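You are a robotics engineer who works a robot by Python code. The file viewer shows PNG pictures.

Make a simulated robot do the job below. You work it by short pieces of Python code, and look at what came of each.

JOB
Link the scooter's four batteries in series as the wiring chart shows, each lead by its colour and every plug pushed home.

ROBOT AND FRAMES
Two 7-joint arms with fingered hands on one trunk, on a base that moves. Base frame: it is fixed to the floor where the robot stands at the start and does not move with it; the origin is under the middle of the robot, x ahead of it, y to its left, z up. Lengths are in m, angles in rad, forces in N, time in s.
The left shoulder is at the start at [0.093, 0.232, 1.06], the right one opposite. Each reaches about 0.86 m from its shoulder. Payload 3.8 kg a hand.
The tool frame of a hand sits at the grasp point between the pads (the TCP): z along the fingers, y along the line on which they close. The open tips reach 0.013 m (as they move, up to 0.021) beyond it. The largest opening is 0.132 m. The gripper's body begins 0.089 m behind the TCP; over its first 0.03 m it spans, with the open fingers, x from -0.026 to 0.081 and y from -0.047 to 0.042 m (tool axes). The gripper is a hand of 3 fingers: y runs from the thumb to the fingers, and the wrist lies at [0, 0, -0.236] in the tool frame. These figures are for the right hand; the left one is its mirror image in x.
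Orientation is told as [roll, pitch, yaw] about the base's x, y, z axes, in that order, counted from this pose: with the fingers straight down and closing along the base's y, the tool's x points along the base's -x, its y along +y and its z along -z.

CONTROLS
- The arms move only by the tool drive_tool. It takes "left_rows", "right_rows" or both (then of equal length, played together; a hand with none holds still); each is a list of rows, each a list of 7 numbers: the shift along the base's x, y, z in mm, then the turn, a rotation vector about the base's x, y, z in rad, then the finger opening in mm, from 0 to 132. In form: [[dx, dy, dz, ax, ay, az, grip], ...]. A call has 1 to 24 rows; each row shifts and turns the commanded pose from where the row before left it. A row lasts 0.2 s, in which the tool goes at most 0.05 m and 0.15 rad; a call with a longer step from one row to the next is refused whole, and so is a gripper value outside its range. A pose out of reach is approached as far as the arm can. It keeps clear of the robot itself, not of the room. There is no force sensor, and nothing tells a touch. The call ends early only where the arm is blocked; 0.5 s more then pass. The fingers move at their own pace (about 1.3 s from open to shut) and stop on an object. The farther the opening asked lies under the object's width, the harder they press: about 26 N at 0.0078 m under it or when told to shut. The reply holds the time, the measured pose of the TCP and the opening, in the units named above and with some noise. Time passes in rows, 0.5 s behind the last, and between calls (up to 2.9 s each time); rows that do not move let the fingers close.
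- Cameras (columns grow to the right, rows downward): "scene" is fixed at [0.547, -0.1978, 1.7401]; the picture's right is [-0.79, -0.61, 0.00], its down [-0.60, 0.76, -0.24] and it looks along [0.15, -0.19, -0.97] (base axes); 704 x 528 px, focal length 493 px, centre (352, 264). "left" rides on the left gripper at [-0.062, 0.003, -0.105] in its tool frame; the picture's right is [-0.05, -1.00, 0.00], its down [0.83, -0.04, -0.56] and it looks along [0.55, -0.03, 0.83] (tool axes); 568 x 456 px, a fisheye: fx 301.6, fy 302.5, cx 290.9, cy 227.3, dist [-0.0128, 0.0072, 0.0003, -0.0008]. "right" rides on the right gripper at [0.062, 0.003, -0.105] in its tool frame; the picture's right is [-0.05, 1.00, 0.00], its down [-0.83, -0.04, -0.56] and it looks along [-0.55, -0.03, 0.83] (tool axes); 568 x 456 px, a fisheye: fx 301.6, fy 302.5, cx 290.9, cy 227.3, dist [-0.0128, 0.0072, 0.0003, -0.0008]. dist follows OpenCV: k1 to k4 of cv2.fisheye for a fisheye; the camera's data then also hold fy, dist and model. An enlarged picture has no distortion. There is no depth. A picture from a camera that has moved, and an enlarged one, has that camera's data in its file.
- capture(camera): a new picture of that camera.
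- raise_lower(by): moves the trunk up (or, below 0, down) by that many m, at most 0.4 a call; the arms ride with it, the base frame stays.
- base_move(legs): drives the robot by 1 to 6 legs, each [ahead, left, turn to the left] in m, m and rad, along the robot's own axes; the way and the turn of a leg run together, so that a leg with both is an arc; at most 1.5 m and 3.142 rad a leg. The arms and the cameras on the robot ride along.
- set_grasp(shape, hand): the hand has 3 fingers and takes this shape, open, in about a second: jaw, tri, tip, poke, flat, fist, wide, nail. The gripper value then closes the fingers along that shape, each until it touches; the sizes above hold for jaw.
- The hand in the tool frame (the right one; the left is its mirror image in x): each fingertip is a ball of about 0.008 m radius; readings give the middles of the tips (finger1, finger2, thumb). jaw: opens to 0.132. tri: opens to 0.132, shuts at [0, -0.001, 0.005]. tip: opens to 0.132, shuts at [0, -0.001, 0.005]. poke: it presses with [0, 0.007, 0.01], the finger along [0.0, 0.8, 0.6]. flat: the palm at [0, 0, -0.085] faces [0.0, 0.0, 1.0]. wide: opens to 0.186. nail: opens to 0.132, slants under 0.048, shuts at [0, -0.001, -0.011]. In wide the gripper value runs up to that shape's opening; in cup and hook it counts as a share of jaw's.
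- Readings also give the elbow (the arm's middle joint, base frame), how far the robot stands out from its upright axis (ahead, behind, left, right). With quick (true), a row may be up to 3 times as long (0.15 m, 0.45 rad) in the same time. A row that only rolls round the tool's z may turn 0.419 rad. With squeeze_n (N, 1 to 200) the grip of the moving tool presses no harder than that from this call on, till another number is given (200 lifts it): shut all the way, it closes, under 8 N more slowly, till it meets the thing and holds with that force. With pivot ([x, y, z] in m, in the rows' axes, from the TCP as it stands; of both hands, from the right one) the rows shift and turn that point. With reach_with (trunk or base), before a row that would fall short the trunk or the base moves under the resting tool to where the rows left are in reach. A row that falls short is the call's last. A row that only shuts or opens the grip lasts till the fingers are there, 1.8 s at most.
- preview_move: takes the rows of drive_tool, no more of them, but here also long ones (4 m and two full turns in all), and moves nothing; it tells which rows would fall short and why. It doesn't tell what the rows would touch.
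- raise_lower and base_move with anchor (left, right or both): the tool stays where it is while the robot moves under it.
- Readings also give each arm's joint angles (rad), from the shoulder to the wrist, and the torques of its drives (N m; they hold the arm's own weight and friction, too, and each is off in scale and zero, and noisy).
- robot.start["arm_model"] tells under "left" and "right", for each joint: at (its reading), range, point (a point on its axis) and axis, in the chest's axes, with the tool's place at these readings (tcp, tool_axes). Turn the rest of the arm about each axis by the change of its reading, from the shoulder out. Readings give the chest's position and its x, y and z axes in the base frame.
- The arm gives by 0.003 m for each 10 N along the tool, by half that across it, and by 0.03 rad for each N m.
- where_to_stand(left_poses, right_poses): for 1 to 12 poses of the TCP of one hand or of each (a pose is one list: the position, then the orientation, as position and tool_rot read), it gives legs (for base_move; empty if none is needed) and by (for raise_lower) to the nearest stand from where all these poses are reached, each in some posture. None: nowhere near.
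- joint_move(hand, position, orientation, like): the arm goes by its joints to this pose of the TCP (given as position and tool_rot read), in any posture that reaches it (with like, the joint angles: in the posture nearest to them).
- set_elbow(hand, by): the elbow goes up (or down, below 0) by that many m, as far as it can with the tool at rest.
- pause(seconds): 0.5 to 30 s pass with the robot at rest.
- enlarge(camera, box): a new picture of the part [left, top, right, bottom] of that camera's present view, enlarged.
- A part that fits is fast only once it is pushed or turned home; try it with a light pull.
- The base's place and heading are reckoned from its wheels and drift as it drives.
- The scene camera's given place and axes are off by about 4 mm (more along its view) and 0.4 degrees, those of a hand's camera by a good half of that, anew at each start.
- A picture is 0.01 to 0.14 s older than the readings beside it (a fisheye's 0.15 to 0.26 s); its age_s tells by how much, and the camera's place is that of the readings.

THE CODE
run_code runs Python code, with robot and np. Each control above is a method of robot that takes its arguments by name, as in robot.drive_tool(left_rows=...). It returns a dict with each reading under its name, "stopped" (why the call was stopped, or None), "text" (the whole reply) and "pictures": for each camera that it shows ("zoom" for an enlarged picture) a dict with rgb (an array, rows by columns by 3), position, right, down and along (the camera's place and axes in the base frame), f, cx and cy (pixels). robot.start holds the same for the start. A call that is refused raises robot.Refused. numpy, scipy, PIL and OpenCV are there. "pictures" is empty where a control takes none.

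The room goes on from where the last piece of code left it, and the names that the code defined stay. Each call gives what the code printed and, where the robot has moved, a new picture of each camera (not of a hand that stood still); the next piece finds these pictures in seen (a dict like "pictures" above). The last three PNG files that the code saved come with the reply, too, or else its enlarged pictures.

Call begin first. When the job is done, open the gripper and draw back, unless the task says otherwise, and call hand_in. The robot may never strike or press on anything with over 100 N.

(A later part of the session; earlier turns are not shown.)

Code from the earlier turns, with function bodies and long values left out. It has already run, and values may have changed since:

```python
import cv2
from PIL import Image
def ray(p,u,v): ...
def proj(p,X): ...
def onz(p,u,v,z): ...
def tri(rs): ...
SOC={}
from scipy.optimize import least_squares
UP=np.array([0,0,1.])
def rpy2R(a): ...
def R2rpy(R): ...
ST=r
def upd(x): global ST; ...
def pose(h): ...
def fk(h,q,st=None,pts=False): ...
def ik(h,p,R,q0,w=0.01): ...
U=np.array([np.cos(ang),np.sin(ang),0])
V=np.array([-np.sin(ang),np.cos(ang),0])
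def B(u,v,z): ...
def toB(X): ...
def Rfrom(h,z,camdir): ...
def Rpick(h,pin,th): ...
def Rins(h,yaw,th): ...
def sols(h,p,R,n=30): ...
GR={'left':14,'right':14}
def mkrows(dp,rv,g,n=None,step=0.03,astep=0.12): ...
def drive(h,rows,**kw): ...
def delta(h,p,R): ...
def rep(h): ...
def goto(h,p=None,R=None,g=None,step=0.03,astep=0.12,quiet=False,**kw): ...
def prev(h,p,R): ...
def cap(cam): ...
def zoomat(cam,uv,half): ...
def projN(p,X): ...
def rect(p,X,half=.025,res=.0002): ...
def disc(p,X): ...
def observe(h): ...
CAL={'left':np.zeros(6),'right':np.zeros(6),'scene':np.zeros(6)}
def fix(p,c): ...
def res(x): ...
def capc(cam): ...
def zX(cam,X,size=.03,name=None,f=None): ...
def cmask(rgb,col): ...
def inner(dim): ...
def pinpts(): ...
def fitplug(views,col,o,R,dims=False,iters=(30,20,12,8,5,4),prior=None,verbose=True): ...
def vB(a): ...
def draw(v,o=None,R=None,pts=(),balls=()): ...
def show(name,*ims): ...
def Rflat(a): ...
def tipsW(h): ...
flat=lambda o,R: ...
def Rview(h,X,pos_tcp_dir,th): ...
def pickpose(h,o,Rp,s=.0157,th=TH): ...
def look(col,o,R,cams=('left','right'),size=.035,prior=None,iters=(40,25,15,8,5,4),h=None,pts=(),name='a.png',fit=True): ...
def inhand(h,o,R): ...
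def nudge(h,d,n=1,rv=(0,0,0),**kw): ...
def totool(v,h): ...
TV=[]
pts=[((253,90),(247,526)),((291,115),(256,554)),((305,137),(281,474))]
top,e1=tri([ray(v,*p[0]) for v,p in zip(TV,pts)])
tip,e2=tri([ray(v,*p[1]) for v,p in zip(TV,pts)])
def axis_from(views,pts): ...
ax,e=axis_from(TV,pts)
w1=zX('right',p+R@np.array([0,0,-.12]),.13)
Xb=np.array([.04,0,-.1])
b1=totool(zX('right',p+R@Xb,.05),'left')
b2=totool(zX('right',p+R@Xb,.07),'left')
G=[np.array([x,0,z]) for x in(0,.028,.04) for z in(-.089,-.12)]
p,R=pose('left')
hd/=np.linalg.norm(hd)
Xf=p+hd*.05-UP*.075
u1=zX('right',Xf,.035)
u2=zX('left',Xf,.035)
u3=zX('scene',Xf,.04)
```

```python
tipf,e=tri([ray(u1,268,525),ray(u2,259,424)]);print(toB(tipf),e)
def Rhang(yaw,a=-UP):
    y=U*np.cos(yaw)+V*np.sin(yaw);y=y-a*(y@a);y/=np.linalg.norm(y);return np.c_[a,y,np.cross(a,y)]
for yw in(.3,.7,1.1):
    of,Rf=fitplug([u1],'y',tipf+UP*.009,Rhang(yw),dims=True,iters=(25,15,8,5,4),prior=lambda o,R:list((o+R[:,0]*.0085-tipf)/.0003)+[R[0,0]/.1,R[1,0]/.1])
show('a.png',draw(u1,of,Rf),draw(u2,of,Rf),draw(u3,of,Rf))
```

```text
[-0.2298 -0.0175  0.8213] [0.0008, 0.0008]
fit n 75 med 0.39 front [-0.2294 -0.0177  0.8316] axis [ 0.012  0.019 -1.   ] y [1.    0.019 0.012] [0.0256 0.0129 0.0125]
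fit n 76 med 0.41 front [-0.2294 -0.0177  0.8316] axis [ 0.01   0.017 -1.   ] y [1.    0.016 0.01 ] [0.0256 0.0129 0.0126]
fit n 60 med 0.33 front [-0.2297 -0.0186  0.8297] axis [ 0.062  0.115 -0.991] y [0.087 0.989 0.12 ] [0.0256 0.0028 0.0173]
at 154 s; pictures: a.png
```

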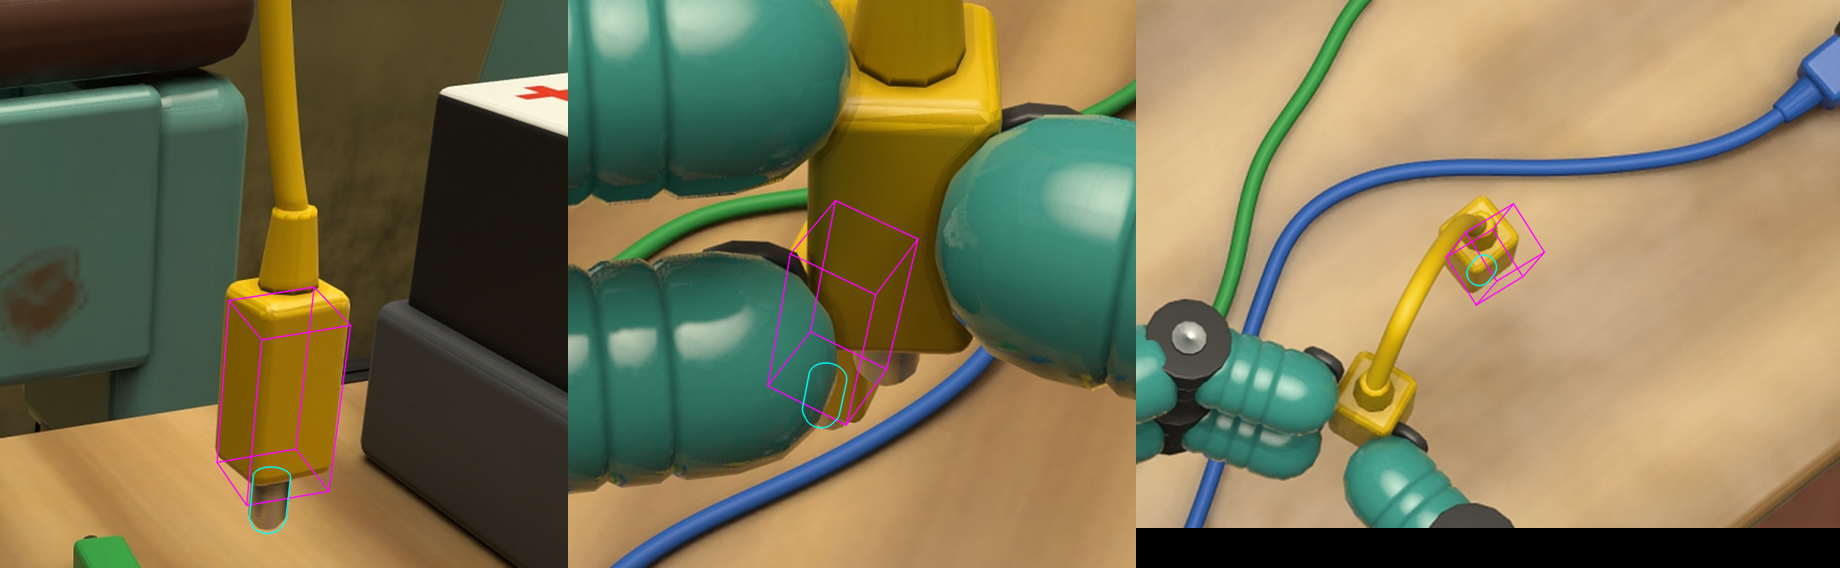

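```python
DIM=np.array([.0258,.0128,.0128])
hang=lambda o,R:[R[0,0]/.1,R[1,0]/.1]
of,Rf=fitplug([u1],'y',tipf+UP*.009,Rhang(.1),iters=(25,15,8,5,4),prior=lambda o,R:list((o+R[:,0]*.009-tipf)/.001)+hang(o,R))
GT=np.array([0,0,.0043]);PHI=np.radians(33)
def airpose(h,o,Rp,heading,s=.019,phi=PHI):
    hd0=U*np.cos(heading)+V*np.sin(heading)
    hd=max([Rp[:,1],-Rp[:,1],Rp[:,2],-Rp[:,2]],key=lambda a:a@hd0);a=Rp[:,0]
    R=Rfrom(h,hd*np.cos(phi)+a*np.sin(phi),-a);return o-a*s-R@GT,R,hd
p,R,hd=airpose('right',of,Rf,1.5);print(toB(p),vB(hd))
goto('right',p-hd*.07,R,g=40,step=.02)
goto('right',p-hd*.025,R,step=.02)
upd(robot.pause(seconds=.5))
of,Rf,vs=look('y',of,Rf,cams=('right',),prior=hang,h='right');inhand('right',of,Rf)
v3=zX('scene',of+UP*.02,.05);show('b.png',draw(v3,of,Rf,balls=tipsW('right')));print(ST['left_opening'])
```

```text
fit n 77 med 0.5 front [-0.2287 -0.0165  0.831 ] axis [ 0.008  0.014 -1.   ] y [0.999 0.035 0.009] 
[-0.2288 -0.0204  0.8523] [-0.035  0.999  0.014]
right B [-0.2267 -0.0912  0.8524] z [-0.028  0.848 -0.529] open 0.0413 q [ 0.99  0.96 -0.87  1.64  2.06 -0.9   0.36] el [-0.45 -0.48  1.02]
  err mm [ 0.5  0.7 -1.1] rad [-0.005 -0.003 -0.001]
right B [-0.2281 -0.0446  0.8508] z [-0.025  0.846 -0.533] open 0.0412 q [ 1.06  0.89 -0.95  1.65  1.99 -0.82  0.46] el [-0.43 -0.46  1.02]
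  err mm [ 0.  -0.8  1.1] rad [-0.     0.003 -0.002]
fit n 67 med 0.57 front [-0.2289 -0.0181  0.8293] axis [ 0.006  0.034 -0.999] y [1.    0.017 0.007] 
tips in plug frame mm (x to pin) [[-31.6, 27.8, 15.3], [-12.3, 28.7, 28.7], [-21.5, -28.6, 24.3]] G [-26.    0.1  29.4] axis in tool [-0.828 -0.004  0.561]
0.0039
at 157 s; pictures: scene, right, a.png, b.png
```

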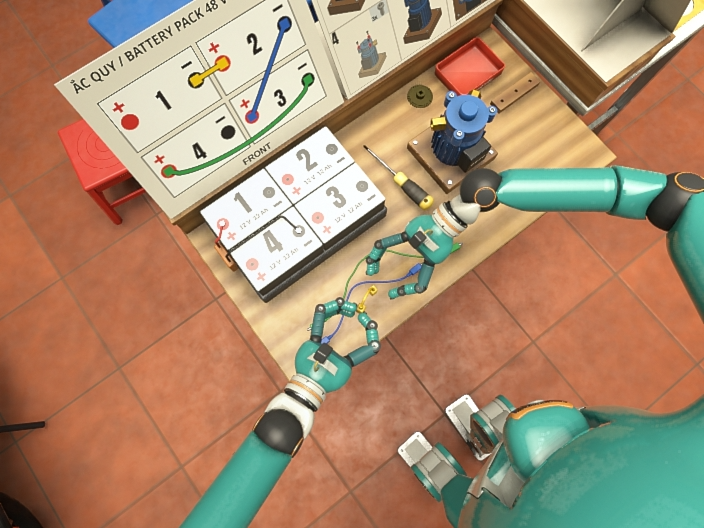

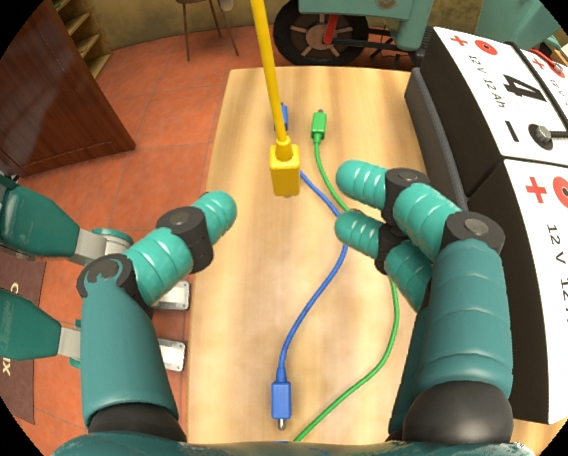

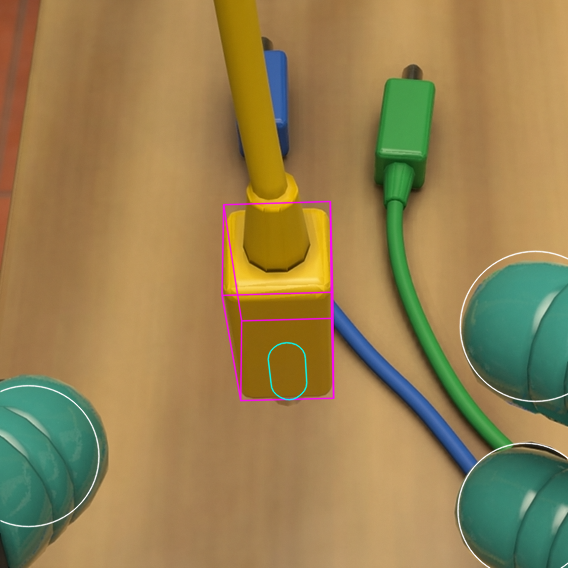

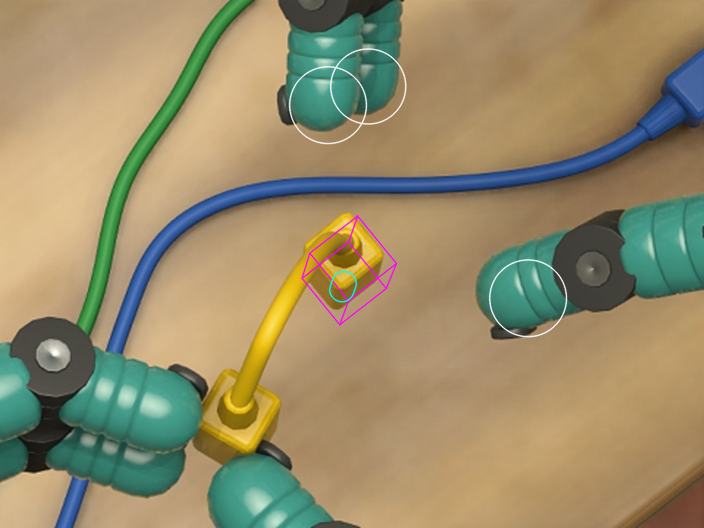

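```python
of=B(-.2289,-.0175,.8305)
p,R,hd=airpose('right',of,Rf,1.5)
goto('right',p,R,g=24,step=.008)
upd(robot.pause(seconds=.5))
of2,Rf2,vs=look('y',of,Rf,cams=('right',),prior=lambda o,R:hang(o,R)+[(o[2]-.8305)/.0002],h='right');inhand('right',of2,Rf2)
v3=zX('scene',of+UP*.02,.05);v2=zX('left',of+UP*.015,.04);show('b.png',draw(v3,of2,Rf2,balls=tipsW('right')),draw(v2,of2,Rf2,balls=tipsW('right')));print(ST['left_opening'])
```

```text
right B [-0.2281 -0.0196  0.8487] z [-0.008  0.853 -0.522] open 0.0273 q [ 1.07  0.84 -0.98  1.65  1.94 -0.77  0.52] el [-0.42 -0.44  1.01]
  err mm [-1.4 -1.9  3. ] rad [0.008 0.003 0.   ]
fit n 38 med 0.74 front [-0.2278 -0.016   0.8305] axis [ 0.146  0.006 -0.989] y [0.958 0.248 0.143] 
tips in plug frame mm (x to pin) [[-22.9, 23.7, -1.5], [-2.5, 17.5, 10.1], [-19.1, -17.8, -4.2]] G [-19.8   0.8   7. ] axis in tool [-0.843  0.134  0.521]
0.0039
at 160 s; pictures: scene, right, a.png, b.png
```

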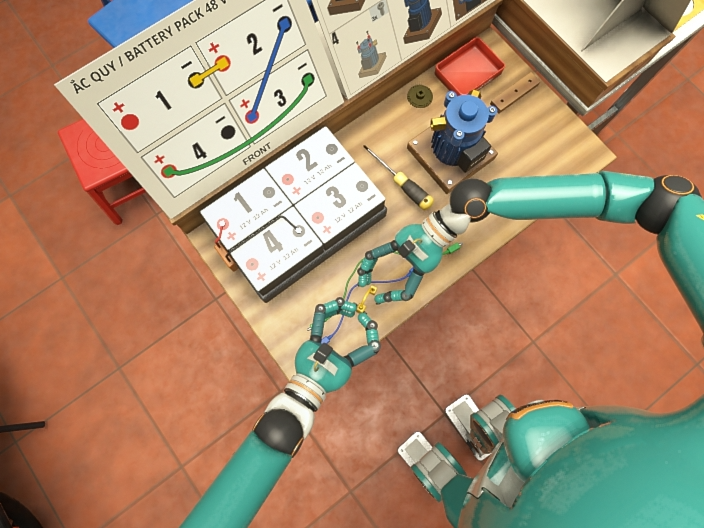

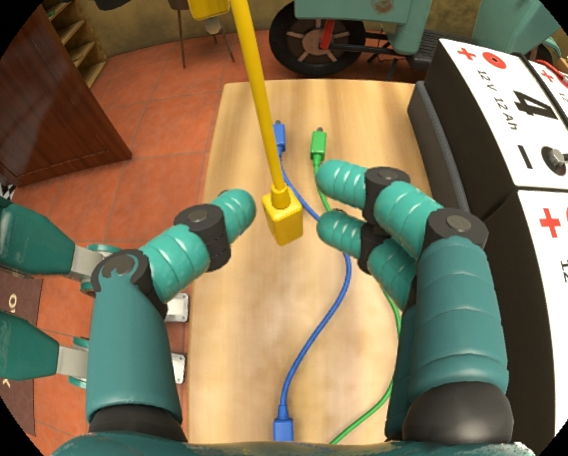

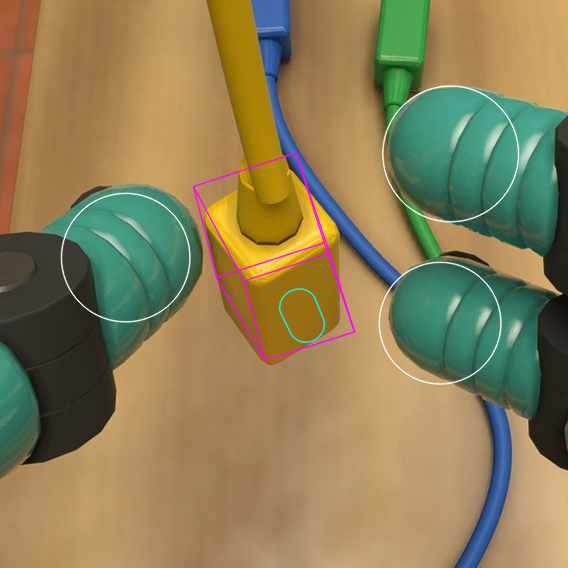

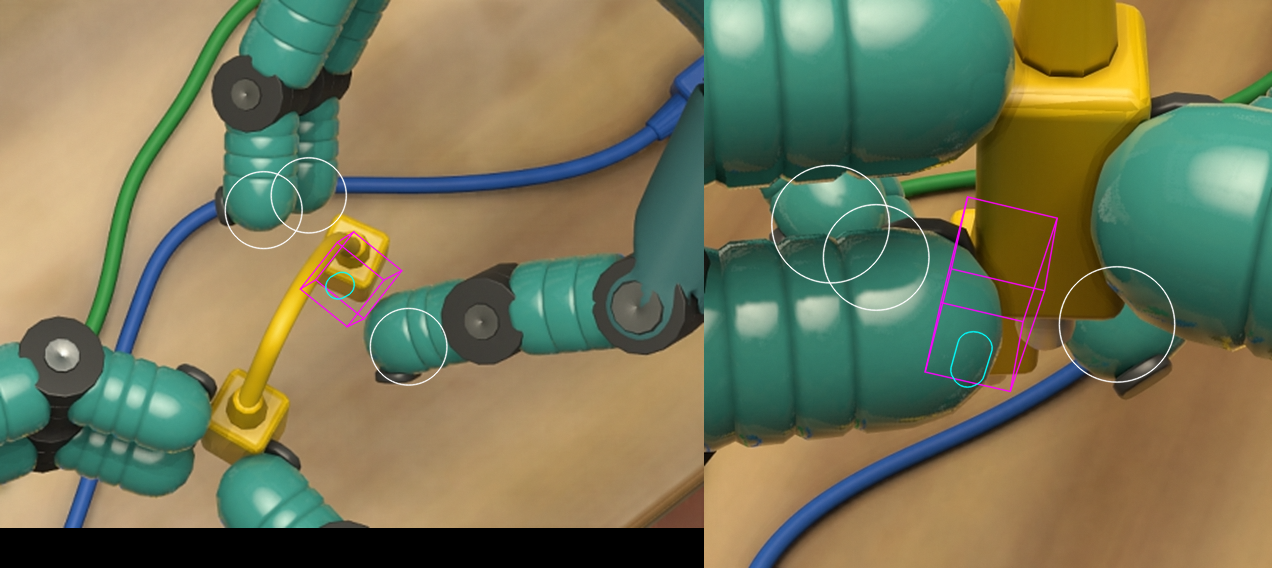

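```python
ims=[]
for i in range(8):
    r=robot.enlarge(camera='right',box=[235,160,335,260]);ims.append(cv2.resize(r['pictures']['zoom']['rgb'],(284,284)));print(r.get('clock'),r['text'][-60:])
    if i>=3: upd(robot.pause(seconds=.5))
Image.fromarray(np.vstack([np.hstack(ims[:4]),np.hstack(ims[4:])])).save('a.png');rep('right');print(ST['left_opening'],ST['clock'])
```

```text
None 5.52 times; it has an f, cx and cy of its own
None 5.52 times; it has an f, cx and cy of its own
None 5.52 times; it has an f, cx and cy of its own
None 5.52 times; it has an f, cx and cy of its own
None 5.52 times; it has an f, cx and cy of its own
None 5.52 times; it has an f, cx and cy of its own
None 5.52 times; it has an f, cx and cy of its own
None 5.52 times; it has an f, cx and cy of its own
right B [-0.2283 -0.02    0.8486] z [-0.008  0.853 -0.522] open 0.0234 q [ 1.07  0.84 -0.98  1.65  1.94 -0.77  0.52] el [-0.42 -0.44  1.01]
0.0039 162.5
at 163 s; pictures: scene, a.png
```

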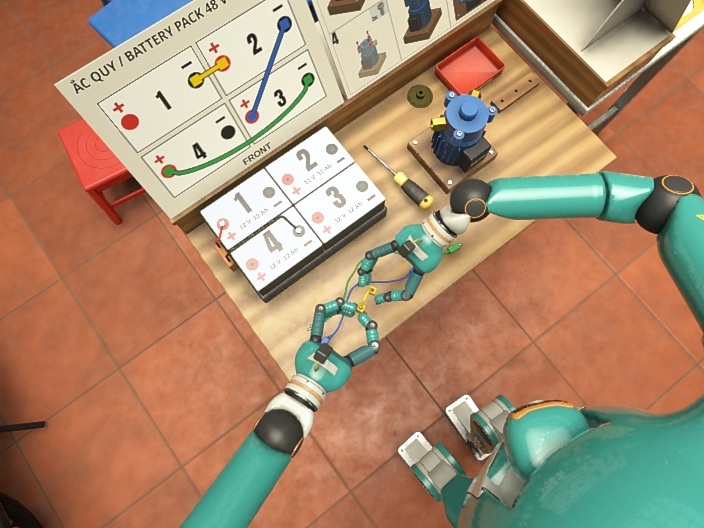

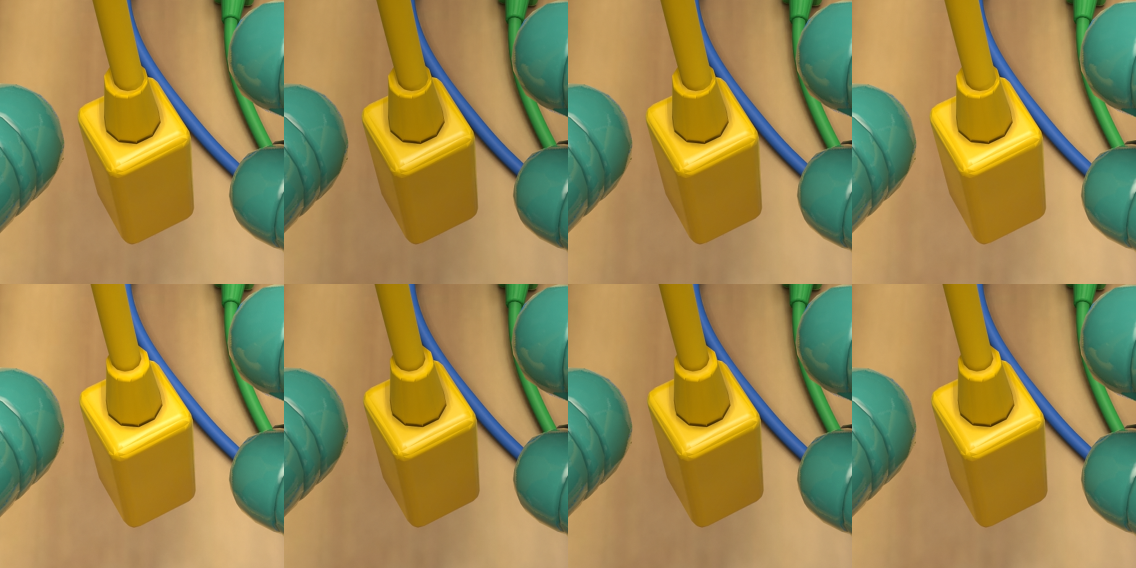

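```python
v1=zX('right',of+UP*.012,.03);v3=zX('scene',of+UP*.02,.04)
for yw in(.3,.5,.7):
    of2,Rf2=fitplug([v1],'y',of,Rhang(yw),iters=(25,15,8,5,4),prior=lambda o,R:[R[0,0]/.03,R[1,0]/.03,(o[2]-.8305)/.0003])
inhand('right',of2,Rf2)
show('a.png',draw(v1,of2,Rf2,balls=tipsW('right')),draw(v3,of2,Rf2,balls=tipsW('right')))
```

```text
fit n 68 med 0.31 front [-0.2283 -0.0162  0.8258] axis [ 0.041 -0.051 -0.998] y [0.884 0.467 0.012] 
fit n 68 med 0.39 front [-0.2283 -0.0163  0.8259] axis [ 0.039 -0.048 -0.998] y [0.885 0.466 0.012] 
fit n 68 med 0.39 front [-0.2283 -0.0163  0.8259] axis [ 0.04  -0.048 -0.998] y [0.884 0.467 0.013] 
tips in plug frame mm (x to pin) [[-30.6, 20.9, 4.5], [-8.9, 15.2, 14.8], [-21.4, -17.9, -7.9]] G [-24.   -2.7   7.3] axis in tool [-0.877  0.028  0.48 ]
at 163 s; pictures: a.png
```

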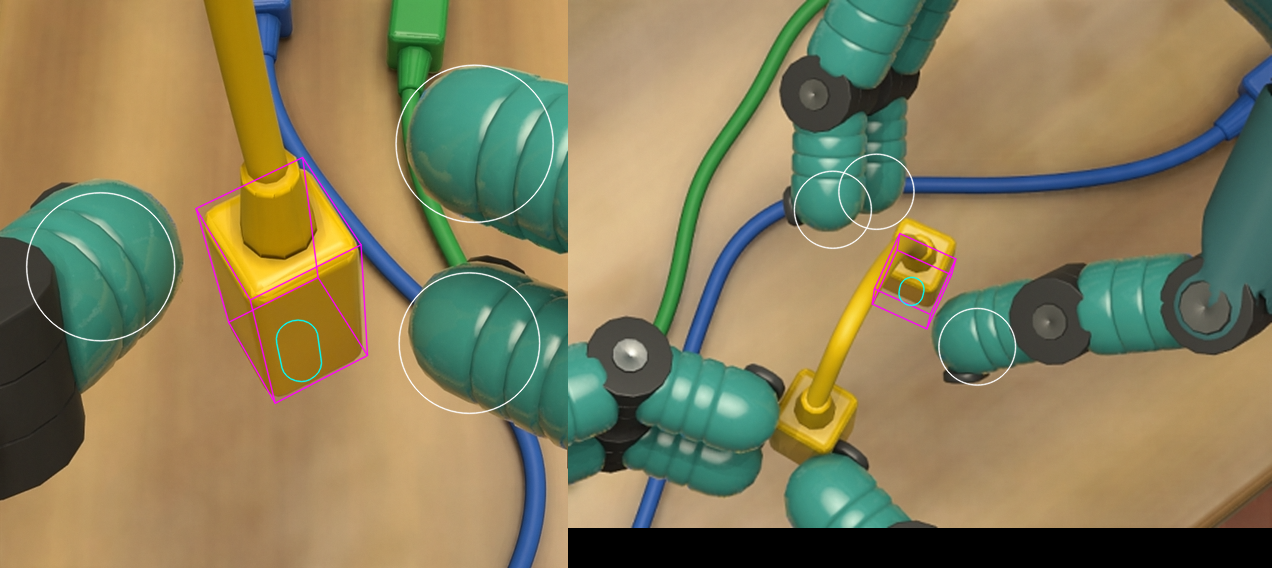

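```python
so=[]
for k,X in SOC.items():
    z=zoomat('scene',proj(cap('scene'),X),30);b_,im=disc(z,X)
    if b_: so.append((X,z,proj(z,b_[0])))
def res(x): 
    return np.r_[np.concatenate([np.cross(X-ray(fix(z,x),*uv)[0],ray(fix(z,x),*uv)[1]) for X,z,uv in so])/.0003,x[:3]/.005,x[3:]/.007]
s=least_squares(res,np.zeros(6),x_scale=.001);CAL['scene']=s.x;print(len(so),s.x,np.std(s.fun[:-6]))
p,R,hd=airpose('right',of2+UP*.001,Rhang(.48),2.0)
goto('right',p,R,g=26,step=.008,astep=.1)
upd(robot.pause(seconds=.5))
v1=zX('right',of+UP*.008,.03);v3=zX('scene',of+UP*.02,.04);v2=zX('left',of+UP*.005,.03)
of2,Rf2=fitplug([v1],'y',of2,Rf2,iters=(25,15,8,5,4),prior=lambda o,R:[R[0,0]/.03,R[1,0]/.03])
inhand('right',of2,Rf2)
show('a.png',*[draw(v,of2,Rf2,balls=tipsW('right')) for v in(v1,v3,v2)])
```

```text
6 [ 0.0006  0.002   0.001   0.0001 -0.0003 -0.0031] 0.29026087474187356
right B [-0.2263 -0.0208  0.8497] z [-0.39   0.746 -0.54 ] open 0.0248 q [ 1.24  0.62 -0.95  1.17  2.12 -1.33  0.05] el [-0.38 -0.37  1.01]
  err mm [ 0.   1.4 -1.4] rad [-0.004 -0.006  0.001]
fit n 76 med 0.49 front [-0.2301 -0.0179  0.8284] axis [ 0.016 -0.029 -0.999] y [0.882 0.471 0.001] 
tips in plug frame mm (x to pin) [[-29.1, 23.1, -5.6], [-8.6, 23.4, 6.4], [-19.0, -19.5, -0.1]] G [-23.1   2.2   7.5] axis in tool [-0.859  0.007  0.512]
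at 165 s; pictures: scene, right, a.png
```

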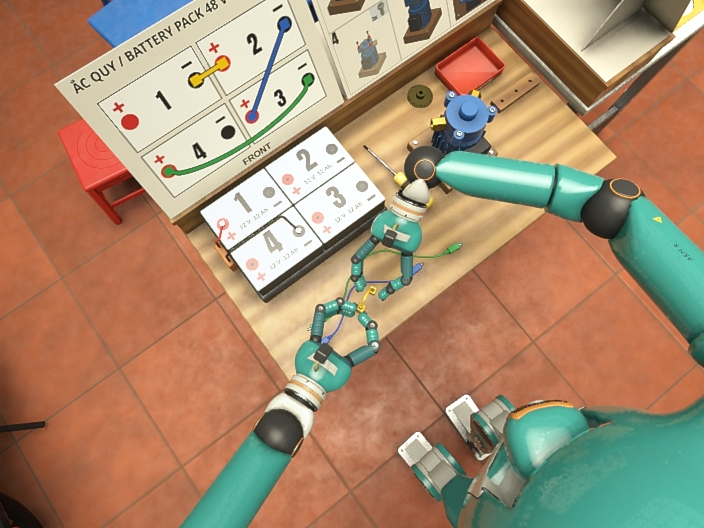

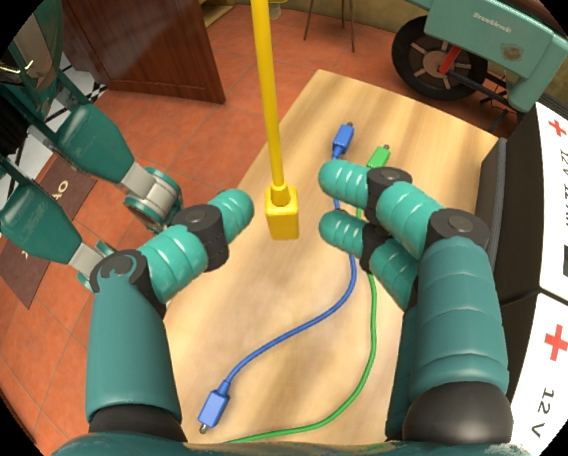

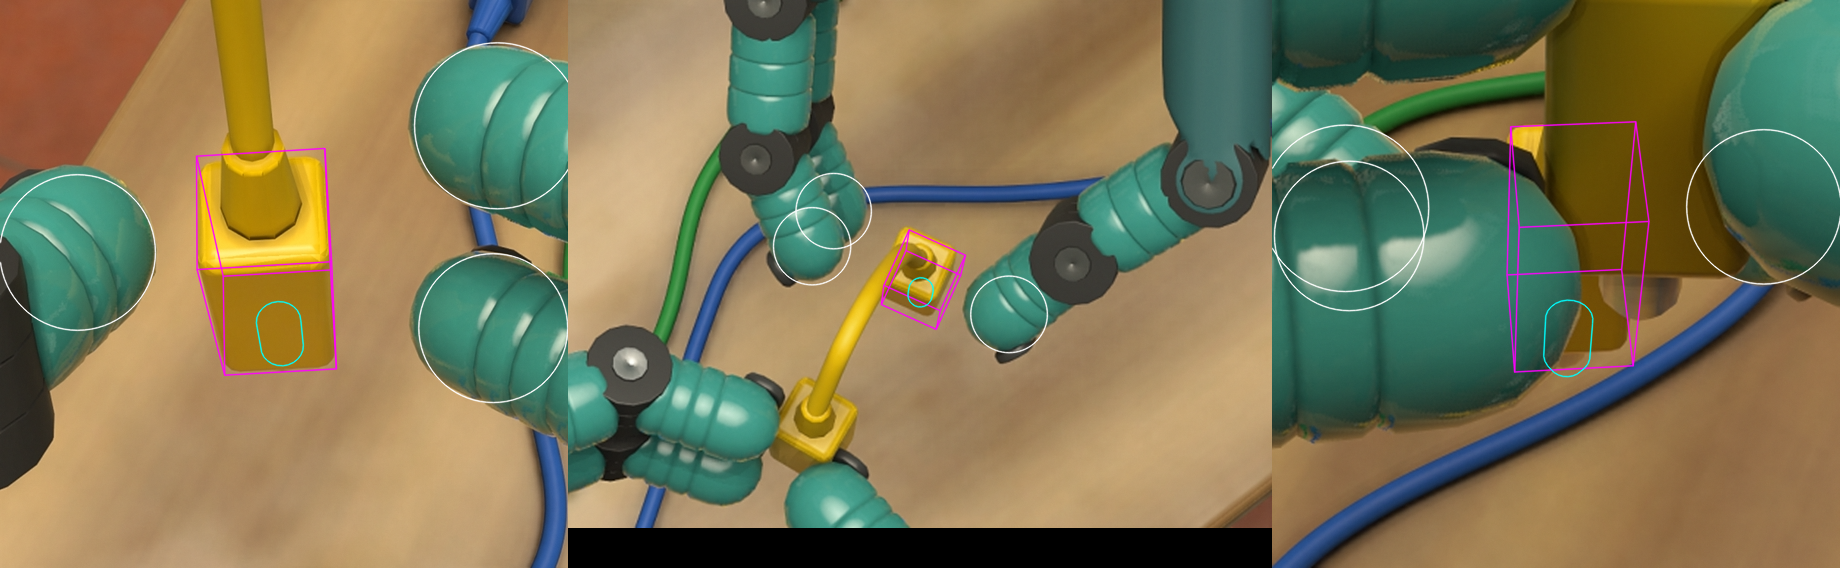

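```python
nudge('right',-Rf2[:,1]*.0015+UP*.0003)
GR['right']=0
drive('right',[[0,0,0,0,0,0,0]],squeeze_n=5);print(ST['right_opening'],ST['right_fingertips'])
drive('right',[[0,0,0,0,0,0,0]]*3,squeeze_n=15);print(ST['right_opening'],ST['right_fingertips'])
v1=zX('right',of+UP*.008,.03);v3=zX('scene',of+UP*.02,.04)
of3,Rf3=fitplug([v1],'y',of2,Rf2,iters=(15,8,5,4))
inhand('right',of3,Rf3)
show('a.png',*[draw(v,of3,Rf3,balls=tipsW('right')) for v in(v1,v3)])
```

```text
0.0071 [[0.0119, 0.0135, 0.0051], [-0.0116, 0.0136, 0.0054], [0.0002, -0.0125, 0.0045]]
0.0063 [[0.0119, 0.0109, 0.0047], [-0.0121, 0.0117, 0.0044], [0.0002, -0.0105, 0.0042]]
fit n 40 med 0.39 front [-0.2317 -0.0189  0.8202] axis [-0.083 -0.28  -0.957] y [ 0.864  0.458 -0.209] 
tips in plug frame mm (x to pin) [[-39.8, 5.5, 0.5], [-18.0, 10.3, 9.4], [-25.0, -13.5, 4.1]] G [-29.4  -4.1  11.7] axis in tool [-0.919 -0.197  0.341]
at 167 s; pictures: scene, right, a.png
```

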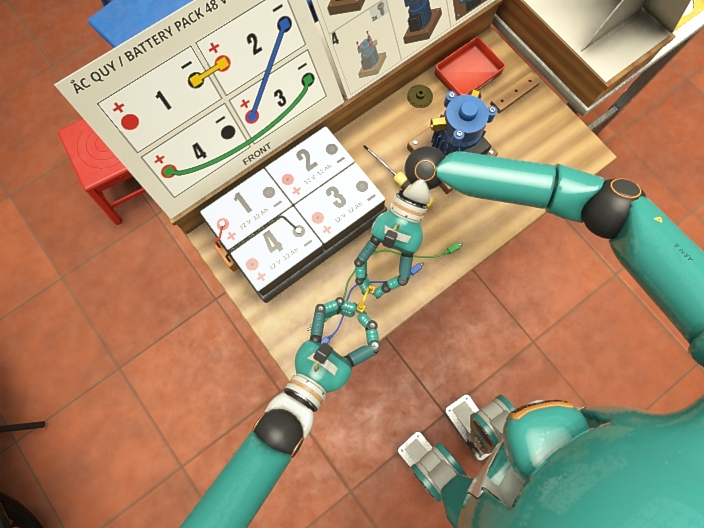

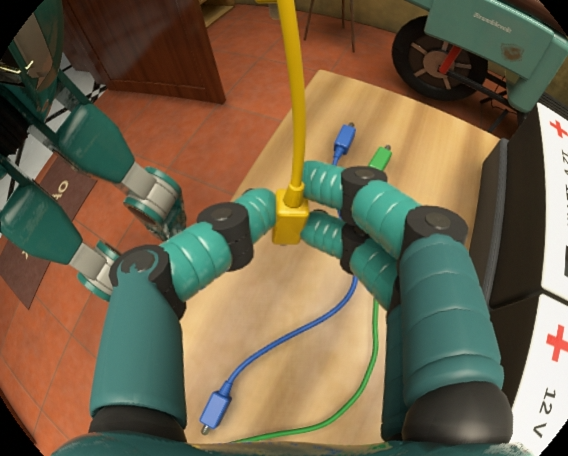

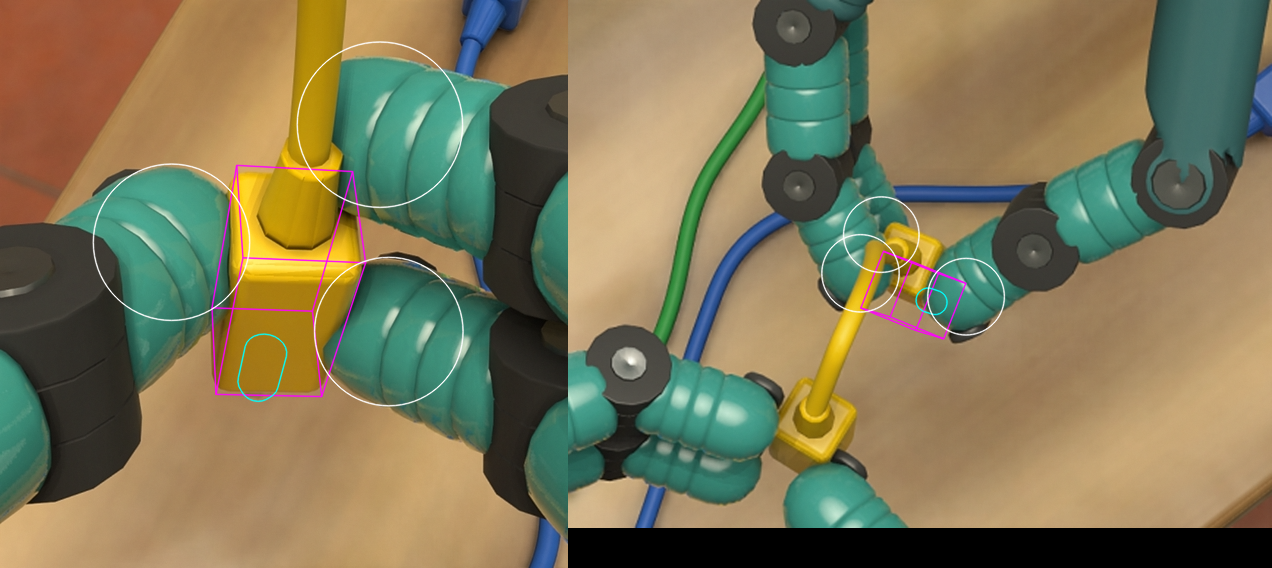

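```python
goto('right',B(-.235,-.06,.925),Rins('right',1.45,np.radians(25)),step=.015,astep=.1)
upd(robot.pause(seconds=.5))
pr,Rr_=pose('right');pl_,Rl_=pose('left')
a1=zX('left',pr-UP*.008,.035);a2=zX('right',pr,.03);a3=zX('right',pl_,.035)
show('a.png',draw(a1,balls=tipsW('right')),a2['rgb'],a3['rgb']);print(ST['right_opening'],ST['right_fingertips'],ST['left_opening'])
```

```text
right B [-0.2344 -0.0613  0.9247] z [ 0.104  0.901 -0.421] open 0.0063 q [ 1.    1.04 -0.85  1.88  2.02 -0.65  0.64] el [-0.46 -0.5   1.04]
  err mm [-0.2  1.4  0.3] rad [-0.002 -0.001 -0.005]
0.0063 [[0.0119, 0.0109, 0.0047], [-0.0121, 0.0117, 0.0044], [0.0002, -0.0105, 0.0042]] 0.0042
at 170 s; pictures: scene, right, a.png
```

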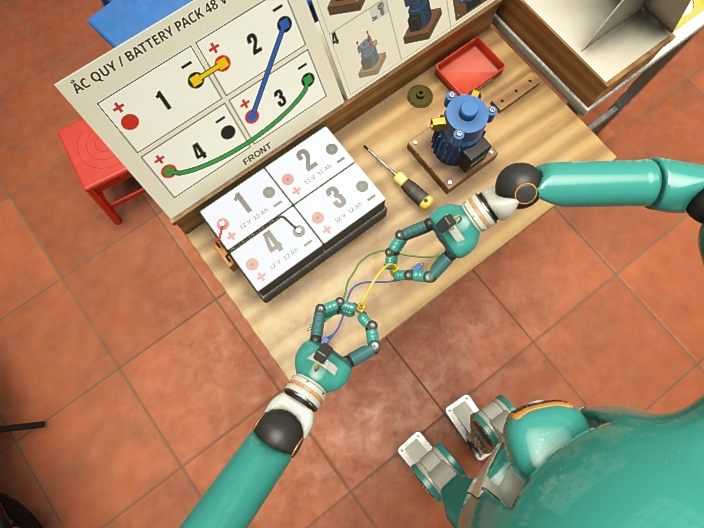

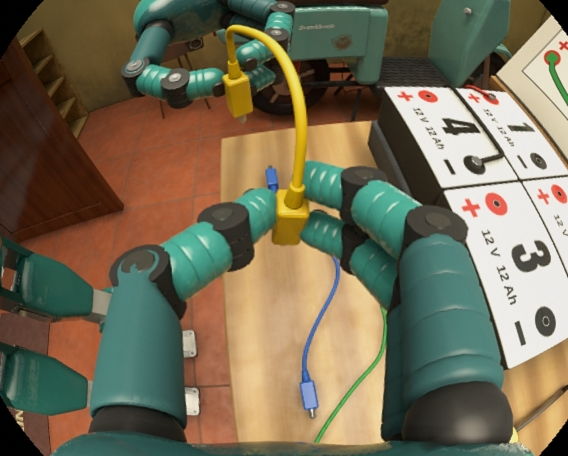

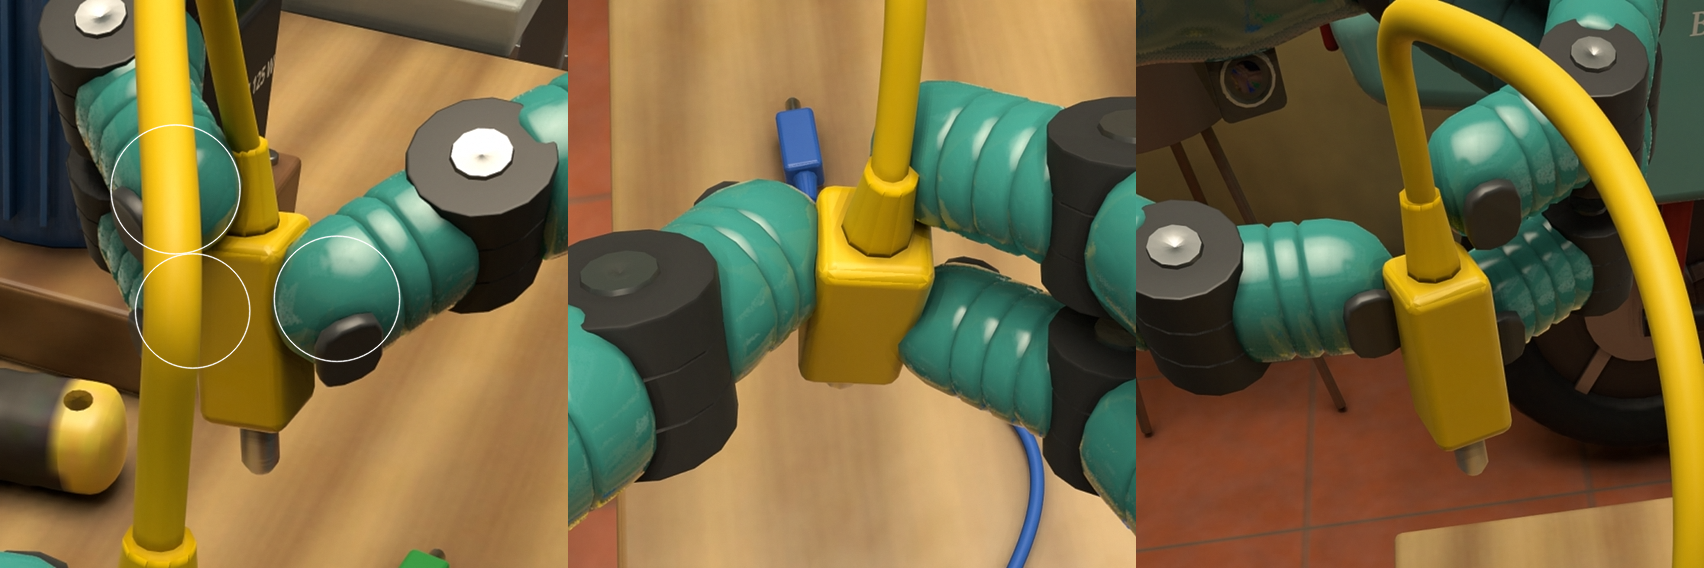

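```python
ptsR=[((246,146),(261,470)),((894-568,178),(842-568,377))]
top,e1=tri([ray(v,*p[0]) for v,p in zip((a1,a2),ptsR)]);tip,e2=tri([ray(v,*p[1]) for v,p in zip((a1,a2),ptsR)])
a=(tip-top)/np.linalg.norm(tip-top);print(e1,e2,np.linalg.norm(tip-top),vB(a))
o4,R4=fitplug([a1,a2],'y',tip-a*.009,Rhang(-.1,a),iters=(12,8,5,4),prior=lambda o,R:list((o+R[:,0]*.009-tip)/.0005)+list((R[:,0]-a)/.02))
ohR,RhR=inhand('right',o4,R4)
show('a.png',draw(a1,o4,R4,balls=tipsW('right')),draw(a2,o4,R4,balls=tipsW('right')))
```

```text
[0.0003, 0.0003] [0.0006, 0.0006] 0.04450390798235827 [-0.182  0.047 -0.982]
fit n 56 med 0.46 front [-0.2364 -0.0561  0.9047] axis [-0.199  0.072 -0.977] y [ 0.975 -0.088 -0.205] 
tips in plug frame mm (x to pin) [[-30.7, 7.2, -5.6], [-10.2, 12.1, 5.9], [-16.4, -11.8, -0.0]] G [-21.8  -2.2   6.9] axis in tool [-0.866 -0.205  0.456]
at 170 s; pictures: a.png
```

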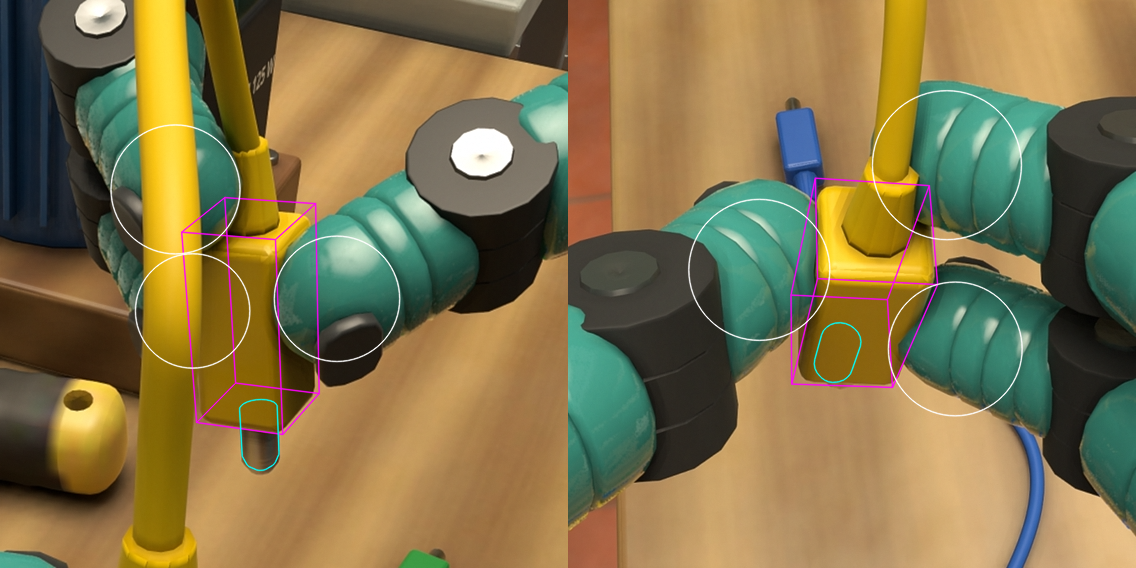

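```python
def Rvert(axT,heading):
    a=axT/np.linalg.norm(axT);z=np.array([0,0,1.]);b=z-a*(z@a);b/=np.linalg.norm(b)
    hd=U*np.cos(heading)+V*np.sin(heading)
    return np.c_[-UP,hd,np.cross(-UP,hd)]@np.c_[a,b,np.cross(a,b)].T
goto('right',B(-.235,-.055,.95),Rvert(RhR[:,0],1.5),step=.015)
goto('left',B(-.235,-.005,.872),Rins('left',-1.3,np.radians(20)),step=.012)
GR['left']=40
drive('left',[[0,0,0,0,0,0,40]],squeeze_n=200)
nudge('left',V*.05-U*.012,3)
upd(robot.set_grasp(shape='tip',hand='left'))
drive('left',[[0,0,0,0,0,0,40]])
upd(robot.pause(seconds=2))
Xf=B(-.235,-.008,.865)
u1=zX('left',Xf,.04);u2=zX('right',Xf,.035);u3=zX('scene',Xf,.04)
show('a.png',draw(u1,pts=[Xf]),draw(u2,pts=[Xf]),draw(u3,pts=[Xf]));print(ST['right_opening'])
```

```text
right B [-0.2364 -0.0551  0.9485] z [ 0.062  0.887 -0.457] open 0.0063 q [ 1.07  1.04 -0.84  1.89  2.   -0.73  0.48] el [-0.45 -0.49  1.05]
  err mm [ 1.3 -0.3  1.5] rad [ 0.002 -0.001 -0.001]
left B [-0.234  -0.0046  0.8728] z [ 0.252 -0.905 -0.344] open 0.0042 q [ 1.55  1.12 -1.86  1.92  1.12  0.32  1.71] el [-0.4   0.42  1.14]
  err mm [-1.1 -0.1 -0.8] rad [-0.002  0.004  0.   ]
0.0062
at 180 s; pictures: scene, right, left, a.png
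```

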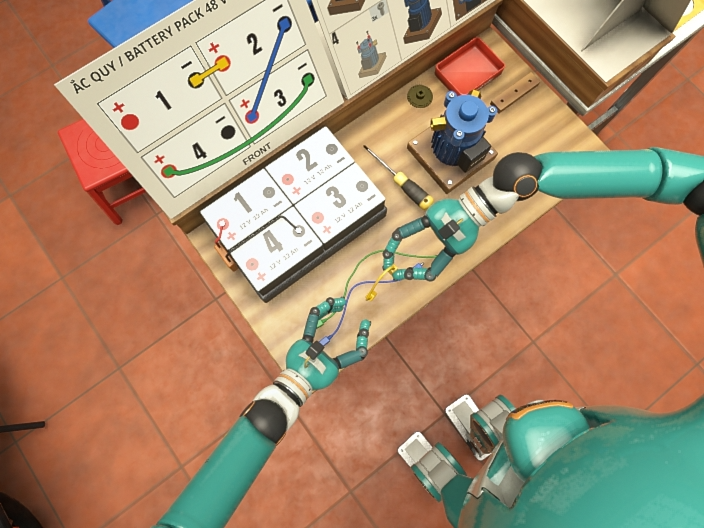

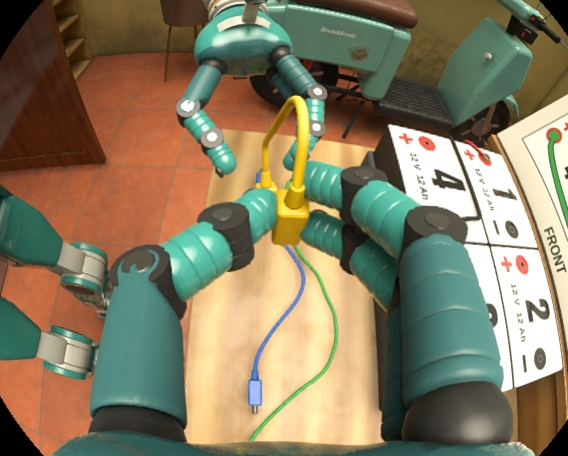

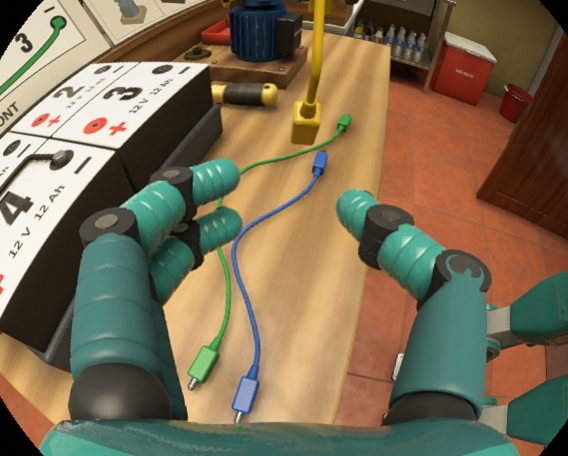

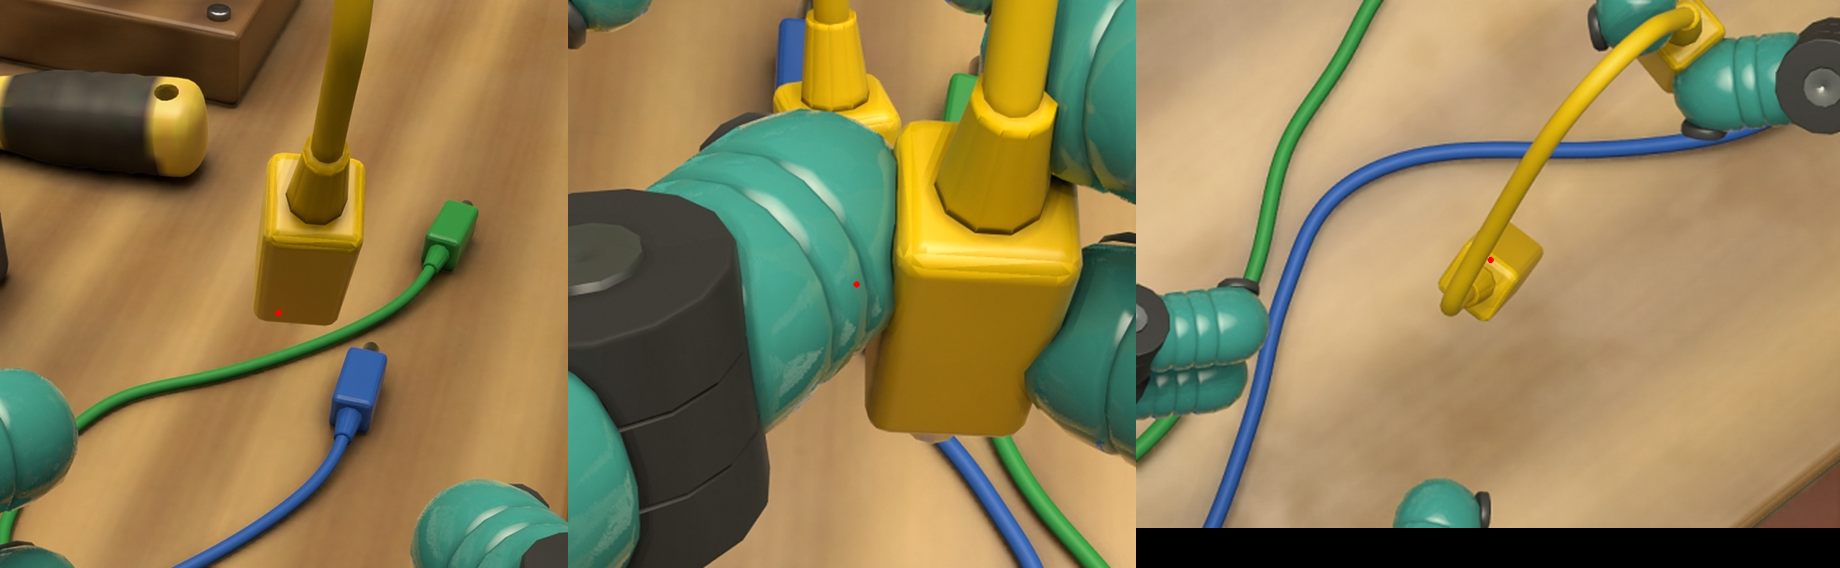

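```python
top,e=tri([ray(u1,328,154),ray(u2,262,17)]);print(toB(top),e)
a=-UP*.93-V*.35
of,Rf=fitplug([u1,u3],'y',top+a*.036,Rhang(.3,a/np.linalg.norm(a)),iters=(30,20,12,8,5,4),prior=lambda o,R:list((o-R[:,0]*.0358-top)/.0005))
show('a.png',*[draw(v,of,Rf) for v in(u1,u2,u3)])
p,R,hd=airpose('left',of,Rf,-1.3);print(toB(p),vB(R[:,2]),vB(hd))
```

```text
[-0.2423  0.0056  0.8996] [0.0002, 0.0002]
fit n 68 med 0.42 front [-0.2369 -0.0108  0.8681] axis [ 0.147 -0.441 -0.885] y [0.965 0.259 0.031] 
[-0.2408  0.0017  0.8854] [ 0.261 -0.961 -0.093] [ 0.216 -0.859  0.464]
at 180 s; pictures: a.png
```

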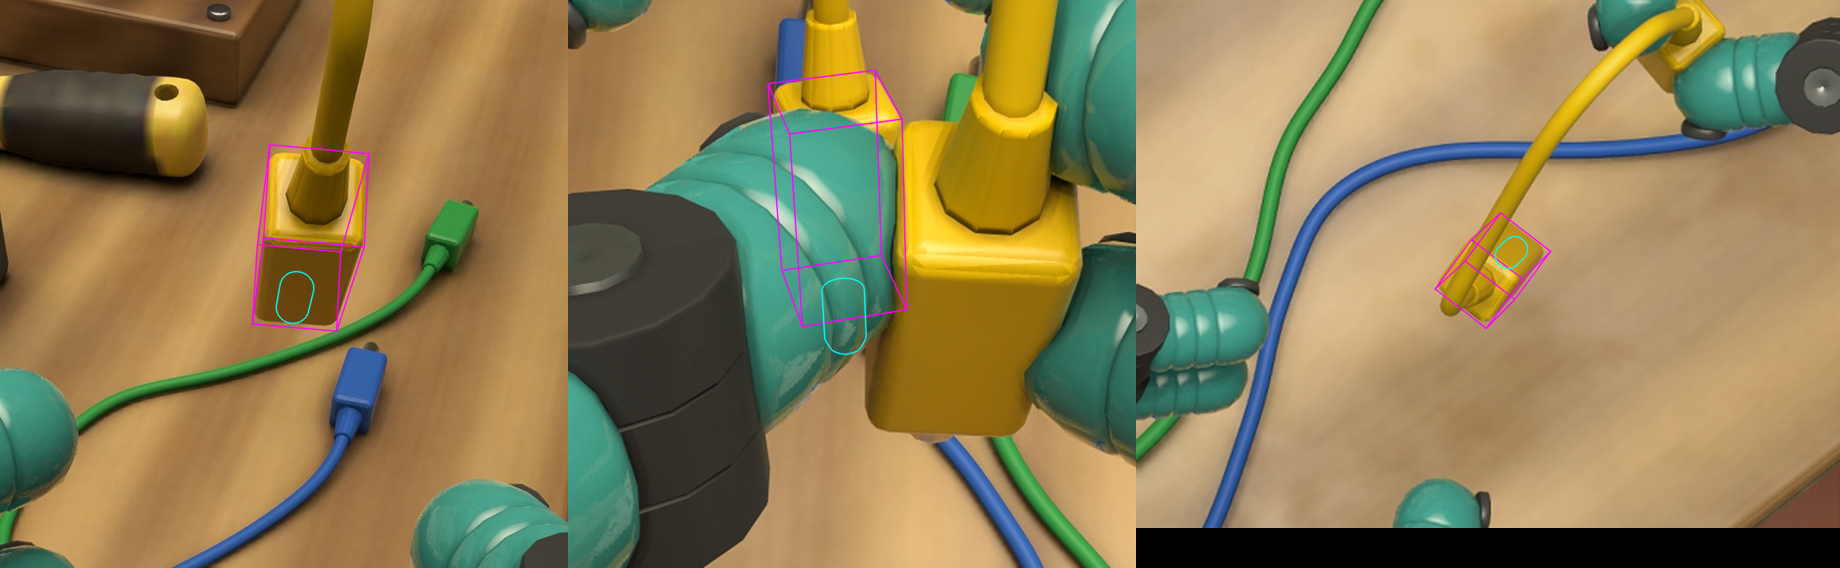

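```python
goto('left',p-R[:,2]*.03,R,g=36,step=.015)
goto('left',p,R,g=28,step=.01)
upd(robot.pause(seconds=.5))
def air_look(h,col,o,R,others=('scene',),size=.03,iters=(25,15,8,5,4)):
    X=o-R[:,0]*.012;vs=[zX(h,X,size)]+[zX(c,X,.04) for c in others]
    o1,R1=fitplug(vs,col,o,R,iters=iters);inhand(h,o1,R1)
    show('a.png',*[draw(v,o1,R1,balls=tipsW(h)) for v in vs]);return o1,R1,vs
of,Rf,vs=air_look('left','y',of,Rf,('scene','right'))
```

```text
left B [-0.2479  0.0304  0.8908] z [ 0.257 -0.962 -0.091] open 0.0337 q [ 1.46  1.17 -1.92  1.87  1.02  0.7   1.7 ] el [-0.42  0.44  1.13]
  err mm [-0.6  0.3 -2.7] rad [ 0.002 -0.005  0.003]
left B [-0.2428  0.0028  0.8839] z [ 0.265 -0.959 -0.099] open 0.0277 q [ 1.43  1.1  -1.86  1.85  1.08  0.63  1.63] el [-0.41  0.42  1.11]
  err mm [ 1.6 -1.5  1.5] rad [-0.006  0.002 -0.005]
fit n 75 med 0.71 front [-0.2364 -0.0107  0.8695] axis [ 0.185 -0.429 -0.884] y [0.959 0.274 0.068] 
tips in plug frame mm (x to pin) [[-25.7, 20.8, 5.5], [-5.9, 18.5, -7.6], [-18.9, -24.7, -2.6]] G [-21.5  -1.8  -8.9] axis in tool [0.837 0.037 0.547]
at 184 s; pictures: scene, left, a.png
```

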